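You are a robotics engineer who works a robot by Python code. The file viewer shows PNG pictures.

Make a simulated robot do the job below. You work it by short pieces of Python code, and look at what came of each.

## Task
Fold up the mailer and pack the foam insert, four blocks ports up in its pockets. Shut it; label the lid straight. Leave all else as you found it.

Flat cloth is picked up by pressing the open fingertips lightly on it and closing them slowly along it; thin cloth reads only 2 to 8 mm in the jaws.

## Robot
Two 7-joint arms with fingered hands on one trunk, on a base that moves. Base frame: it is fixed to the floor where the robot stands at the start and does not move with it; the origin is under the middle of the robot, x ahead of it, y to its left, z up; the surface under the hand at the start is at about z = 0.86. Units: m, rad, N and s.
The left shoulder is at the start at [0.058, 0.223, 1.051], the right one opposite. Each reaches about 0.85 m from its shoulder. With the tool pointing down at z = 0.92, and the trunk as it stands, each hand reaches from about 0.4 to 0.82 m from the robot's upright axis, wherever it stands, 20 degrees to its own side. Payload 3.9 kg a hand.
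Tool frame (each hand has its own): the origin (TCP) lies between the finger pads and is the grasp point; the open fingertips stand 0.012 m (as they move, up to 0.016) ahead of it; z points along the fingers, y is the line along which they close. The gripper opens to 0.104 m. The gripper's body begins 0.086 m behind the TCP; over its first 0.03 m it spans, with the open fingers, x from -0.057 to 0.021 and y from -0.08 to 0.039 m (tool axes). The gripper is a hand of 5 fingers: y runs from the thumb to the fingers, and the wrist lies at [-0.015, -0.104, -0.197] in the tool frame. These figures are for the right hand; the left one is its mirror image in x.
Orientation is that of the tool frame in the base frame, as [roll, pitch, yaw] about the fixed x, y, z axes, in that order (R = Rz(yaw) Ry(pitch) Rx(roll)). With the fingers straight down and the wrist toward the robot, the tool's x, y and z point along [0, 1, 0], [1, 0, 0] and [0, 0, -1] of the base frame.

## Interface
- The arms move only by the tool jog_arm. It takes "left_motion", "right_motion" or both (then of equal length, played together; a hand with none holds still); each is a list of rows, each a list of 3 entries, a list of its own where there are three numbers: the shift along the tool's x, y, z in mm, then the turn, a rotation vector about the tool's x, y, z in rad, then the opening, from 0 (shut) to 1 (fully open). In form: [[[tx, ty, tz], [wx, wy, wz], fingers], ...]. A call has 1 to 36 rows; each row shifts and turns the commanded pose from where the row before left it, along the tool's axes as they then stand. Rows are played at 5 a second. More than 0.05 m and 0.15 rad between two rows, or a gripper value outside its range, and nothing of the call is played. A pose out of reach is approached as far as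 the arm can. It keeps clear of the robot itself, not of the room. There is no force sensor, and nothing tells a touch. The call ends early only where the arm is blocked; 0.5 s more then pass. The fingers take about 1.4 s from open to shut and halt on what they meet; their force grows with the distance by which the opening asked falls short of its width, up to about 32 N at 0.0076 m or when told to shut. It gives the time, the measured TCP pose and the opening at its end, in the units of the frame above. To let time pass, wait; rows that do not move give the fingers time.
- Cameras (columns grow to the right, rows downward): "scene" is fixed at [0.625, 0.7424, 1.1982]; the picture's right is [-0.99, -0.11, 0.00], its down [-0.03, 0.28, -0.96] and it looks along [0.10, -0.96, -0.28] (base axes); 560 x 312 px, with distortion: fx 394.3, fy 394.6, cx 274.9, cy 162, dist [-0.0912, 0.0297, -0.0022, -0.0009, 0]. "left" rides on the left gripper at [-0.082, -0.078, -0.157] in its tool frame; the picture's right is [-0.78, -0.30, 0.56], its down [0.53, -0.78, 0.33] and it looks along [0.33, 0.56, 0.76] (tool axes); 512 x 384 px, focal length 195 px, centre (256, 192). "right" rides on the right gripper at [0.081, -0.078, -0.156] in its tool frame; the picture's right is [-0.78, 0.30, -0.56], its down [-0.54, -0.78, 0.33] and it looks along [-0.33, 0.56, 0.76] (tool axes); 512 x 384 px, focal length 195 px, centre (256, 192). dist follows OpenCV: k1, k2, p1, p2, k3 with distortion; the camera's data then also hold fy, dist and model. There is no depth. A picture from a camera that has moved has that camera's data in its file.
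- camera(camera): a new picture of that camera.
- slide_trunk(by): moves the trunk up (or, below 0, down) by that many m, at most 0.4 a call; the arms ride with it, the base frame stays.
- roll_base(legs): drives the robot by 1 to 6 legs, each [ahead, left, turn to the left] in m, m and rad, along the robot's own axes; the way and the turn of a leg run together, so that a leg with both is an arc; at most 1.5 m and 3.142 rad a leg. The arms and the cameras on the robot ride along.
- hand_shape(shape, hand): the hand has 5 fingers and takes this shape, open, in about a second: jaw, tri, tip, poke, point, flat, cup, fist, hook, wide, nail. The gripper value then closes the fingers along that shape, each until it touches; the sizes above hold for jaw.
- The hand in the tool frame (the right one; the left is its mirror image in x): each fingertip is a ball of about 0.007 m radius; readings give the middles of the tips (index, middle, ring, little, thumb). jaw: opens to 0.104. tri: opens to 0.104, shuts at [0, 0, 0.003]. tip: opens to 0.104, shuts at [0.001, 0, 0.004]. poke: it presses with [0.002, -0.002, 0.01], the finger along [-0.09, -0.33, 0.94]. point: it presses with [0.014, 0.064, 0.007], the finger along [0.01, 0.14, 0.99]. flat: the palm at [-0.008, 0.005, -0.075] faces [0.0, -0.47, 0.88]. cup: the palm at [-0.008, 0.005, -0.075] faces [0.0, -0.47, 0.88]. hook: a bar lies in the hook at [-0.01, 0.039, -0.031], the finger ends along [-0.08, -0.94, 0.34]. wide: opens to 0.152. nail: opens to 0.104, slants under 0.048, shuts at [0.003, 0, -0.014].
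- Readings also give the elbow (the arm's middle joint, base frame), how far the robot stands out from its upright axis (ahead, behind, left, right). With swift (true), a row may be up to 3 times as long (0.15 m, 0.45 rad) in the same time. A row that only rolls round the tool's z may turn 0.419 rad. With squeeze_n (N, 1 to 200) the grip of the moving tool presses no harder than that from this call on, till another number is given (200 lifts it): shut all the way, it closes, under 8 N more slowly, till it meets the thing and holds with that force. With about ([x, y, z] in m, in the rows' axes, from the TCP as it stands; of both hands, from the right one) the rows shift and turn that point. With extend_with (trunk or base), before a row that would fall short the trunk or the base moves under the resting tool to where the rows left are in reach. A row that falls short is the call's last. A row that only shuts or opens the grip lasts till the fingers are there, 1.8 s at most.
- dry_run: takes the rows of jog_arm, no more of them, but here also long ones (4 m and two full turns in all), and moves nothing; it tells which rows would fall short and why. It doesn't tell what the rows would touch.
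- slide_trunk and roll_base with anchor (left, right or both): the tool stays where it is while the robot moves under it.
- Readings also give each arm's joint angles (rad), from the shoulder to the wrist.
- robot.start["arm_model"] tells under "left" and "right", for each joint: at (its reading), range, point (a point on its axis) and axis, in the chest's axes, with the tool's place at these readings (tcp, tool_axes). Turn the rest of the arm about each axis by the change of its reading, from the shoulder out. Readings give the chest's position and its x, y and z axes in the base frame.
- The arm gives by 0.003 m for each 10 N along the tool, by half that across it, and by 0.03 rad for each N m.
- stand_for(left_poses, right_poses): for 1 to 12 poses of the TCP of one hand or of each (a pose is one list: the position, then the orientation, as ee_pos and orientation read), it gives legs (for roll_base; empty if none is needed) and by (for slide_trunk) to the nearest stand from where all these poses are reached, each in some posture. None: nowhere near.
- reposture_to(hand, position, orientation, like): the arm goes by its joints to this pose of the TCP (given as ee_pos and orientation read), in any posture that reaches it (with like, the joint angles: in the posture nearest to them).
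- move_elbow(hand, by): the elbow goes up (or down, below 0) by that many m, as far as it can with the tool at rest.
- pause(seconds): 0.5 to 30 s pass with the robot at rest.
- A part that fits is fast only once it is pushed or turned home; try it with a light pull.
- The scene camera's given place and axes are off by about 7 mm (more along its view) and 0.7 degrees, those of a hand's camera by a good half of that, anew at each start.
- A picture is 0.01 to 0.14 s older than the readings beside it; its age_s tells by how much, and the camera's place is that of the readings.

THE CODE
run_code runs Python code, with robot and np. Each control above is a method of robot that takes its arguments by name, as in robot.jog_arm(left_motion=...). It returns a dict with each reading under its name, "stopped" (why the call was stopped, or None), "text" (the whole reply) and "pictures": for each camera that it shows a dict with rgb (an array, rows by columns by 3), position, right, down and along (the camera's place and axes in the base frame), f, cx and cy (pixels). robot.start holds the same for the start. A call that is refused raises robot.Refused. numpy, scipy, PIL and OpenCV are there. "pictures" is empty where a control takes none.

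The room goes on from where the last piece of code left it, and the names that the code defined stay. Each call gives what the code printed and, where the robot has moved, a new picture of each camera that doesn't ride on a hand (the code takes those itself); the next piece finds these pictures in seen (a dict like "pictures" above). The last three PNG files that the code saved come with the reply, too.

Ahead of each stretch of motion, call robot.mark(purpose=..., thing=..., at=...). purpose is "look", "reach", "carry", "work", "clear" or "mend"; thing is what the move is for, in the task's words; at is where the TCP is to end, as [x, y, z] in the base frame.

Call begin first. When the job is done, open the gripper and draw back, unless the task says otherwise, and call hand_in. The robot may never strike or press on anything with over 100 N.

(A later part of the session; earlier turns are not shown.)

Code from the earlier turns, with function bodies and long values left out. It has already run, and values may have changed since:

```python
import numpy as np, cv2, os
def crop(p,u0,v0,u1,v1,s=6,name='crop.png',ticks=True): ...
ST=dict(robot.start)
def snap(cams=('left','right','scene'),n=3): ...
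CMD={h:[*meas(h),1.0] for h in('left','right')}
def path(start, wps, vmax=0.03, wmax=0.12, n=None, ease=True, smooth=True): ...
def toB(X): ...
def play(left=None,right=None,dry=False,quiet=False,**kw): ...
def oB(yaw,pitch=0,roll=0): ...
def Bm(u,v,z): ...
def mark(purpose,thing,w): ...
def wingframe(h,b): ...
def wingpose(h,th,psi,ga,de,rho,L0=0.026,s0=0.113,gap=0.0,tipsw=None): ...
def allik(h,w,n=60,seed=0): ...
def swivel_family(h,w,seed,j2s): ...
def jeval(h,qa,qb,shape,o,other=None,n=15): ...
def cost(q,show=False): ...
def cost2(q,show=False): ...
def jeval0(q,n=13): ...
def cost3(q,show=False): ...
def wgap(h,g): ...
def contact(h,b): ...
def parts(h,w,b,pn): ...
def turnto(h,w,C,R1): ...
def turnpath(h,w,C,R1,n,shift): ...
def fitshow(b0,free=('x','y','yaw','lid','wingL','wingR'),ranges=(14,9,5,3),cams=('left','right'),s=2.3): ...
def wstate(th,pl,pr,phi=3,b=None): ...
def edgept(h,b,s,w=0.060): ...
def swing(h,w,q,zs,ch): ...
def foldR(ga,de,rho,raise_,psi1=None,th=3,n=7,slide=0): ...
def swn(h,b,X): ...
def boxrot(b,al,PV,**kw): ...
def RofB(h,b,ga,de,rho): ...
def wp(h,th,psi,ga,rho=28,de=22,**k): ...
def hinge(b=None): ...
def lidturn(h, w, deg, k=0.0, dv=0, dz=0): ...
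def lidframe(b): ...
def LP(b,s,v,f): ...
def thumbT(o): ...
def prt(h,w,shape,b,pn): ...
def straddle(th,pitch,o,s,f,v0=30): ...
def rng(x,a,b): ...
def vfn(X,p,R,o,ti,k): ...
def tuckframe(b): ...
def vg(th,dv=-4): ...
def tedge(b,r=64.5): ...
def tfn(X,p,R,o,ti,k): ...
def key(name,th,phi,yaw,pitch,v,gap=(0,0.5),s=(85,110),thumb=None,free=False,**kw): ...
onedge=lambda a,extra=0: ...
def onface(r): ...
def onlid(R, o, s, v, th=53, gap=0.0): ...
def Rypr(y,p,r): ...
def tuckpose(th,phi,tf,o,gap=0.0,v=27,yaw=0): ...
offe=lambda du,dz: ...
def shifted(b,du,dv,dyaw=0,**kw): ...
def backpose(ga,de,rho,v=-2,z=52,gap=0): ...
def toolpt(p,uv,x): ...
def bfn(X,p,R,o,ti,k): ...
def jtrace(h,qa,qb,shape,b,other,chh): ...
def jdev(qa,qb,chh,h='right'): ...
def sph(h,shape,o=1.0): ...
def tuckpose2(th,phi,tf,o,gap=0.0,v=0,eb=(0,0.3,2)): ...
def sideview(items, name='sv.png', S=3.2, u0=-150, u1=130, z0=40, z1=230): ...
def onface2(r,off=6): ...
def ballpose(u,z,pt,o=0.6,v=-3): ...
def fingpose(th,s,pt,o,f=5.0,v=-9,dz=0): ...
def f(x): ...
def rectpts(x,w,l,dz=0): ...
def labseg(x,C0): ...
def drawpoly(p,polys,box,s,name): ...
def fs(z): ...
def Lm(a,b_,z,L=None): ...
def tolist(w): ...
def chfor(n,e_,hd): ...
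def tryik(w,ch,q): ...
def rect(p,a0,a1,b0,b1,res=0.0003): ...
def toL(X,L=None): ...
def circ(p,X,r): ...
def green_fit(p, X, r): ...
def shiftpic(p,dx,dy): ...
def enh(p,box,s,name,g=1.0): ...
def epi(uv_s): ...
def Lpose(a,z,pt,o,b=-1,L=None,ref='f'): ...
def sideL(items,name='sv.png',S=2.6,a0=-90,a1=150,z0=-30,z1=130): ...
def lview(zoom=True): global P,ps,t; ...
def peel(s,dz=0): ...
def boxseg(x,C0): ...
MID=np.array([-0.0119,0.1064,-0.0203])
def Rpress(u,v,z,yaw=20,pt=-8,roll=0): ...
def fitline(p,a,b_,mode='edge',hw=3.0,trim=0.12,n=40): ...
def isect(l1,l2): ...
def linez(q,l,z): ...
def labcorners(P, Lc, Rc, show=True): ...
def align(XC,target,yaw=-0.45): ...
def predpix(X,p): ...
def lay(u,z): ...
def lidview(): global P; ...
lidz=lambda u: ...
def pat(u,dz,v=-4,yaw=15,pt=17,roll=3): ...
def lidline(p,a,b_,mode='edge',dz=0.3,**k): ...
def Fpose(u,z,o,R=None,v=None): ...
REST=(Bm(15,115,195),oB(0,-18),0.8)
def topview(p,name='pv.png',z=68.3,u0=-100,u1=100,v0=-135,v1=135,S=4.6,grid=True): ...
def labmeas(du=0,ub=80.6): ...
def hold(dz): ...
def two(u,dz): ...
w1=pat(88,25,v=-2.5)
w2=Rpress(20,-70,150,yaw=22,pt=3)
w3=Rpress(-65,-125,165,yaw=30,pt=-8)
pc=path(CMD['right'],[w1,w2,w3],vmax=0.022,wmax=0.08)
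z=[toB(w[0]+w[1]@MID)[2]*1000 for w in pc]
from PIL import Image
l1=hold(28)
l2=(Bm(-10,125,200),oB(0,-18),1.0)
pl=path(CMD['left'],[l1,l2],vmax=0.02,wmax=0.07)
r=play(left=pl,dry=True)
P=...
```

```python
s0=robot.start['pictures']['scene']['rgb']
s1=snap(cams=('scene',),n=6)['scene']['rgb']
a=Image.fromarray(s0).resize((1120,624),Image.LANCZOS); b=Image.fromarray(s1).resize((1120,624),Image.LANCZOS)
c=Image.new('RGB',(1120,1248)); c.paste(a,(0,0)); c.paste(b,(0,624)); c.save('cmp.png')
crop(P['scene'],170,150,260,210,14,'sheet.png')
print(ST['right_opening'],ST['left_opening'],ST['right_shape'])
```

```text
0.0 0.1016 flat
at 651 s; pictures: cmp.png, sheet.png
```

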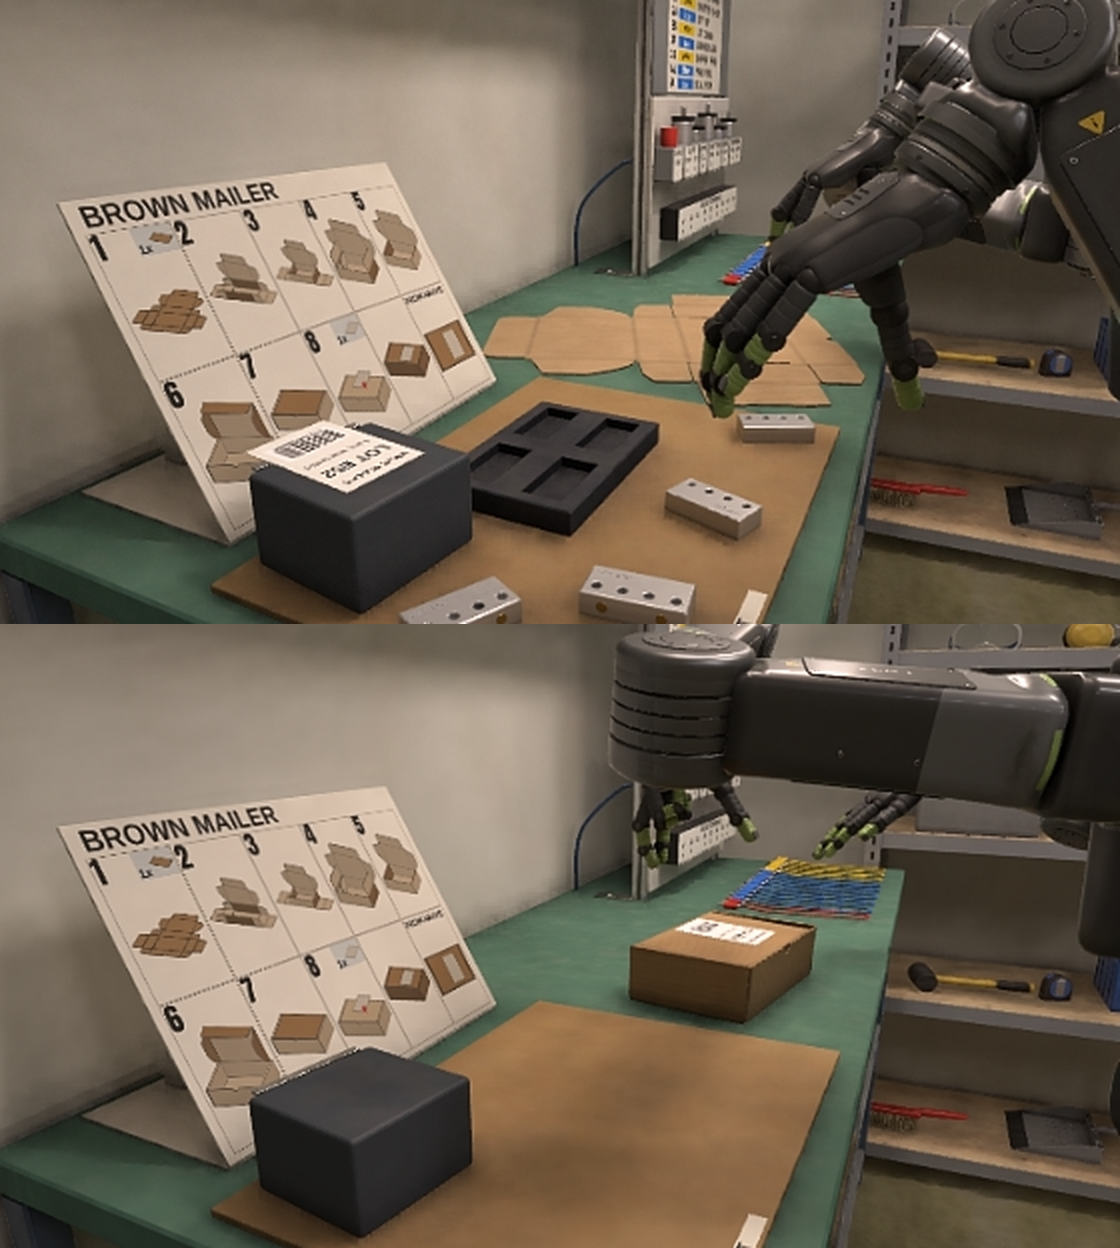

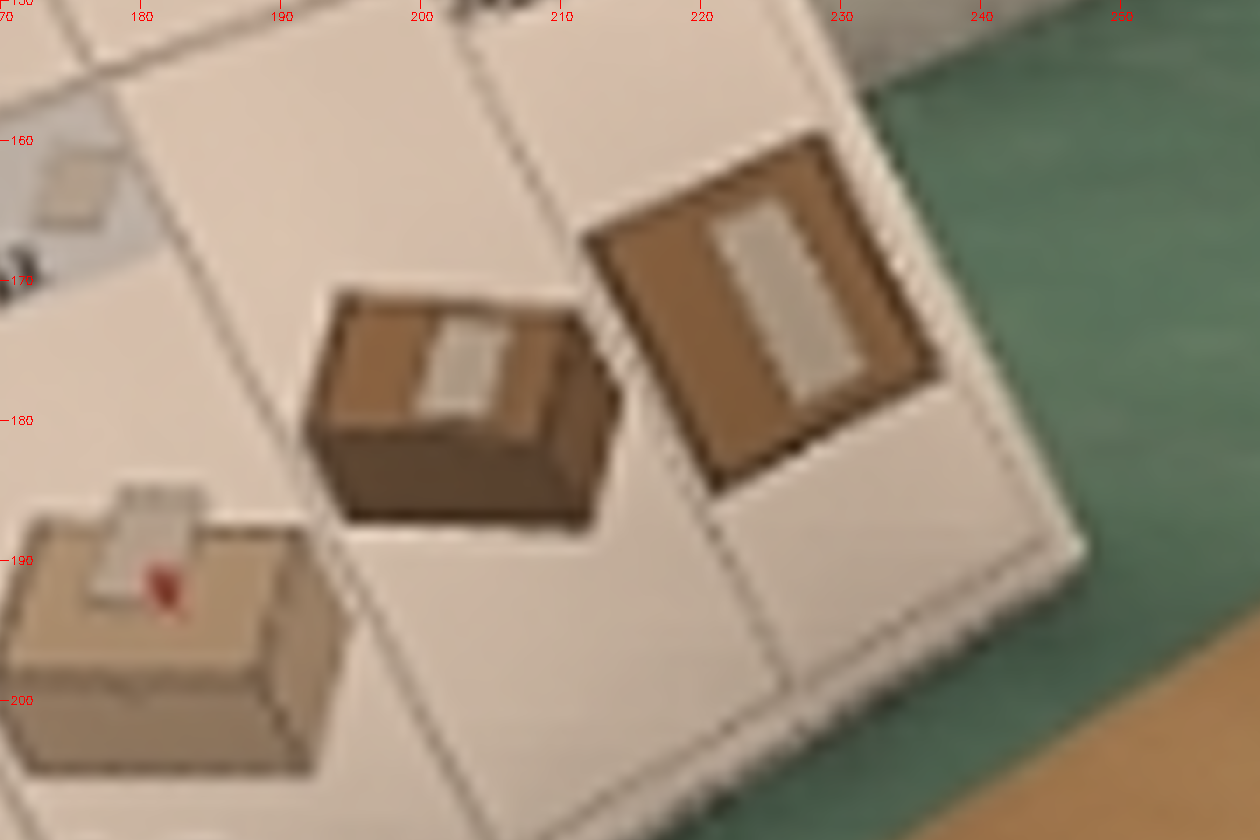

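Request:
hand_in()

```text
Handed in.
```

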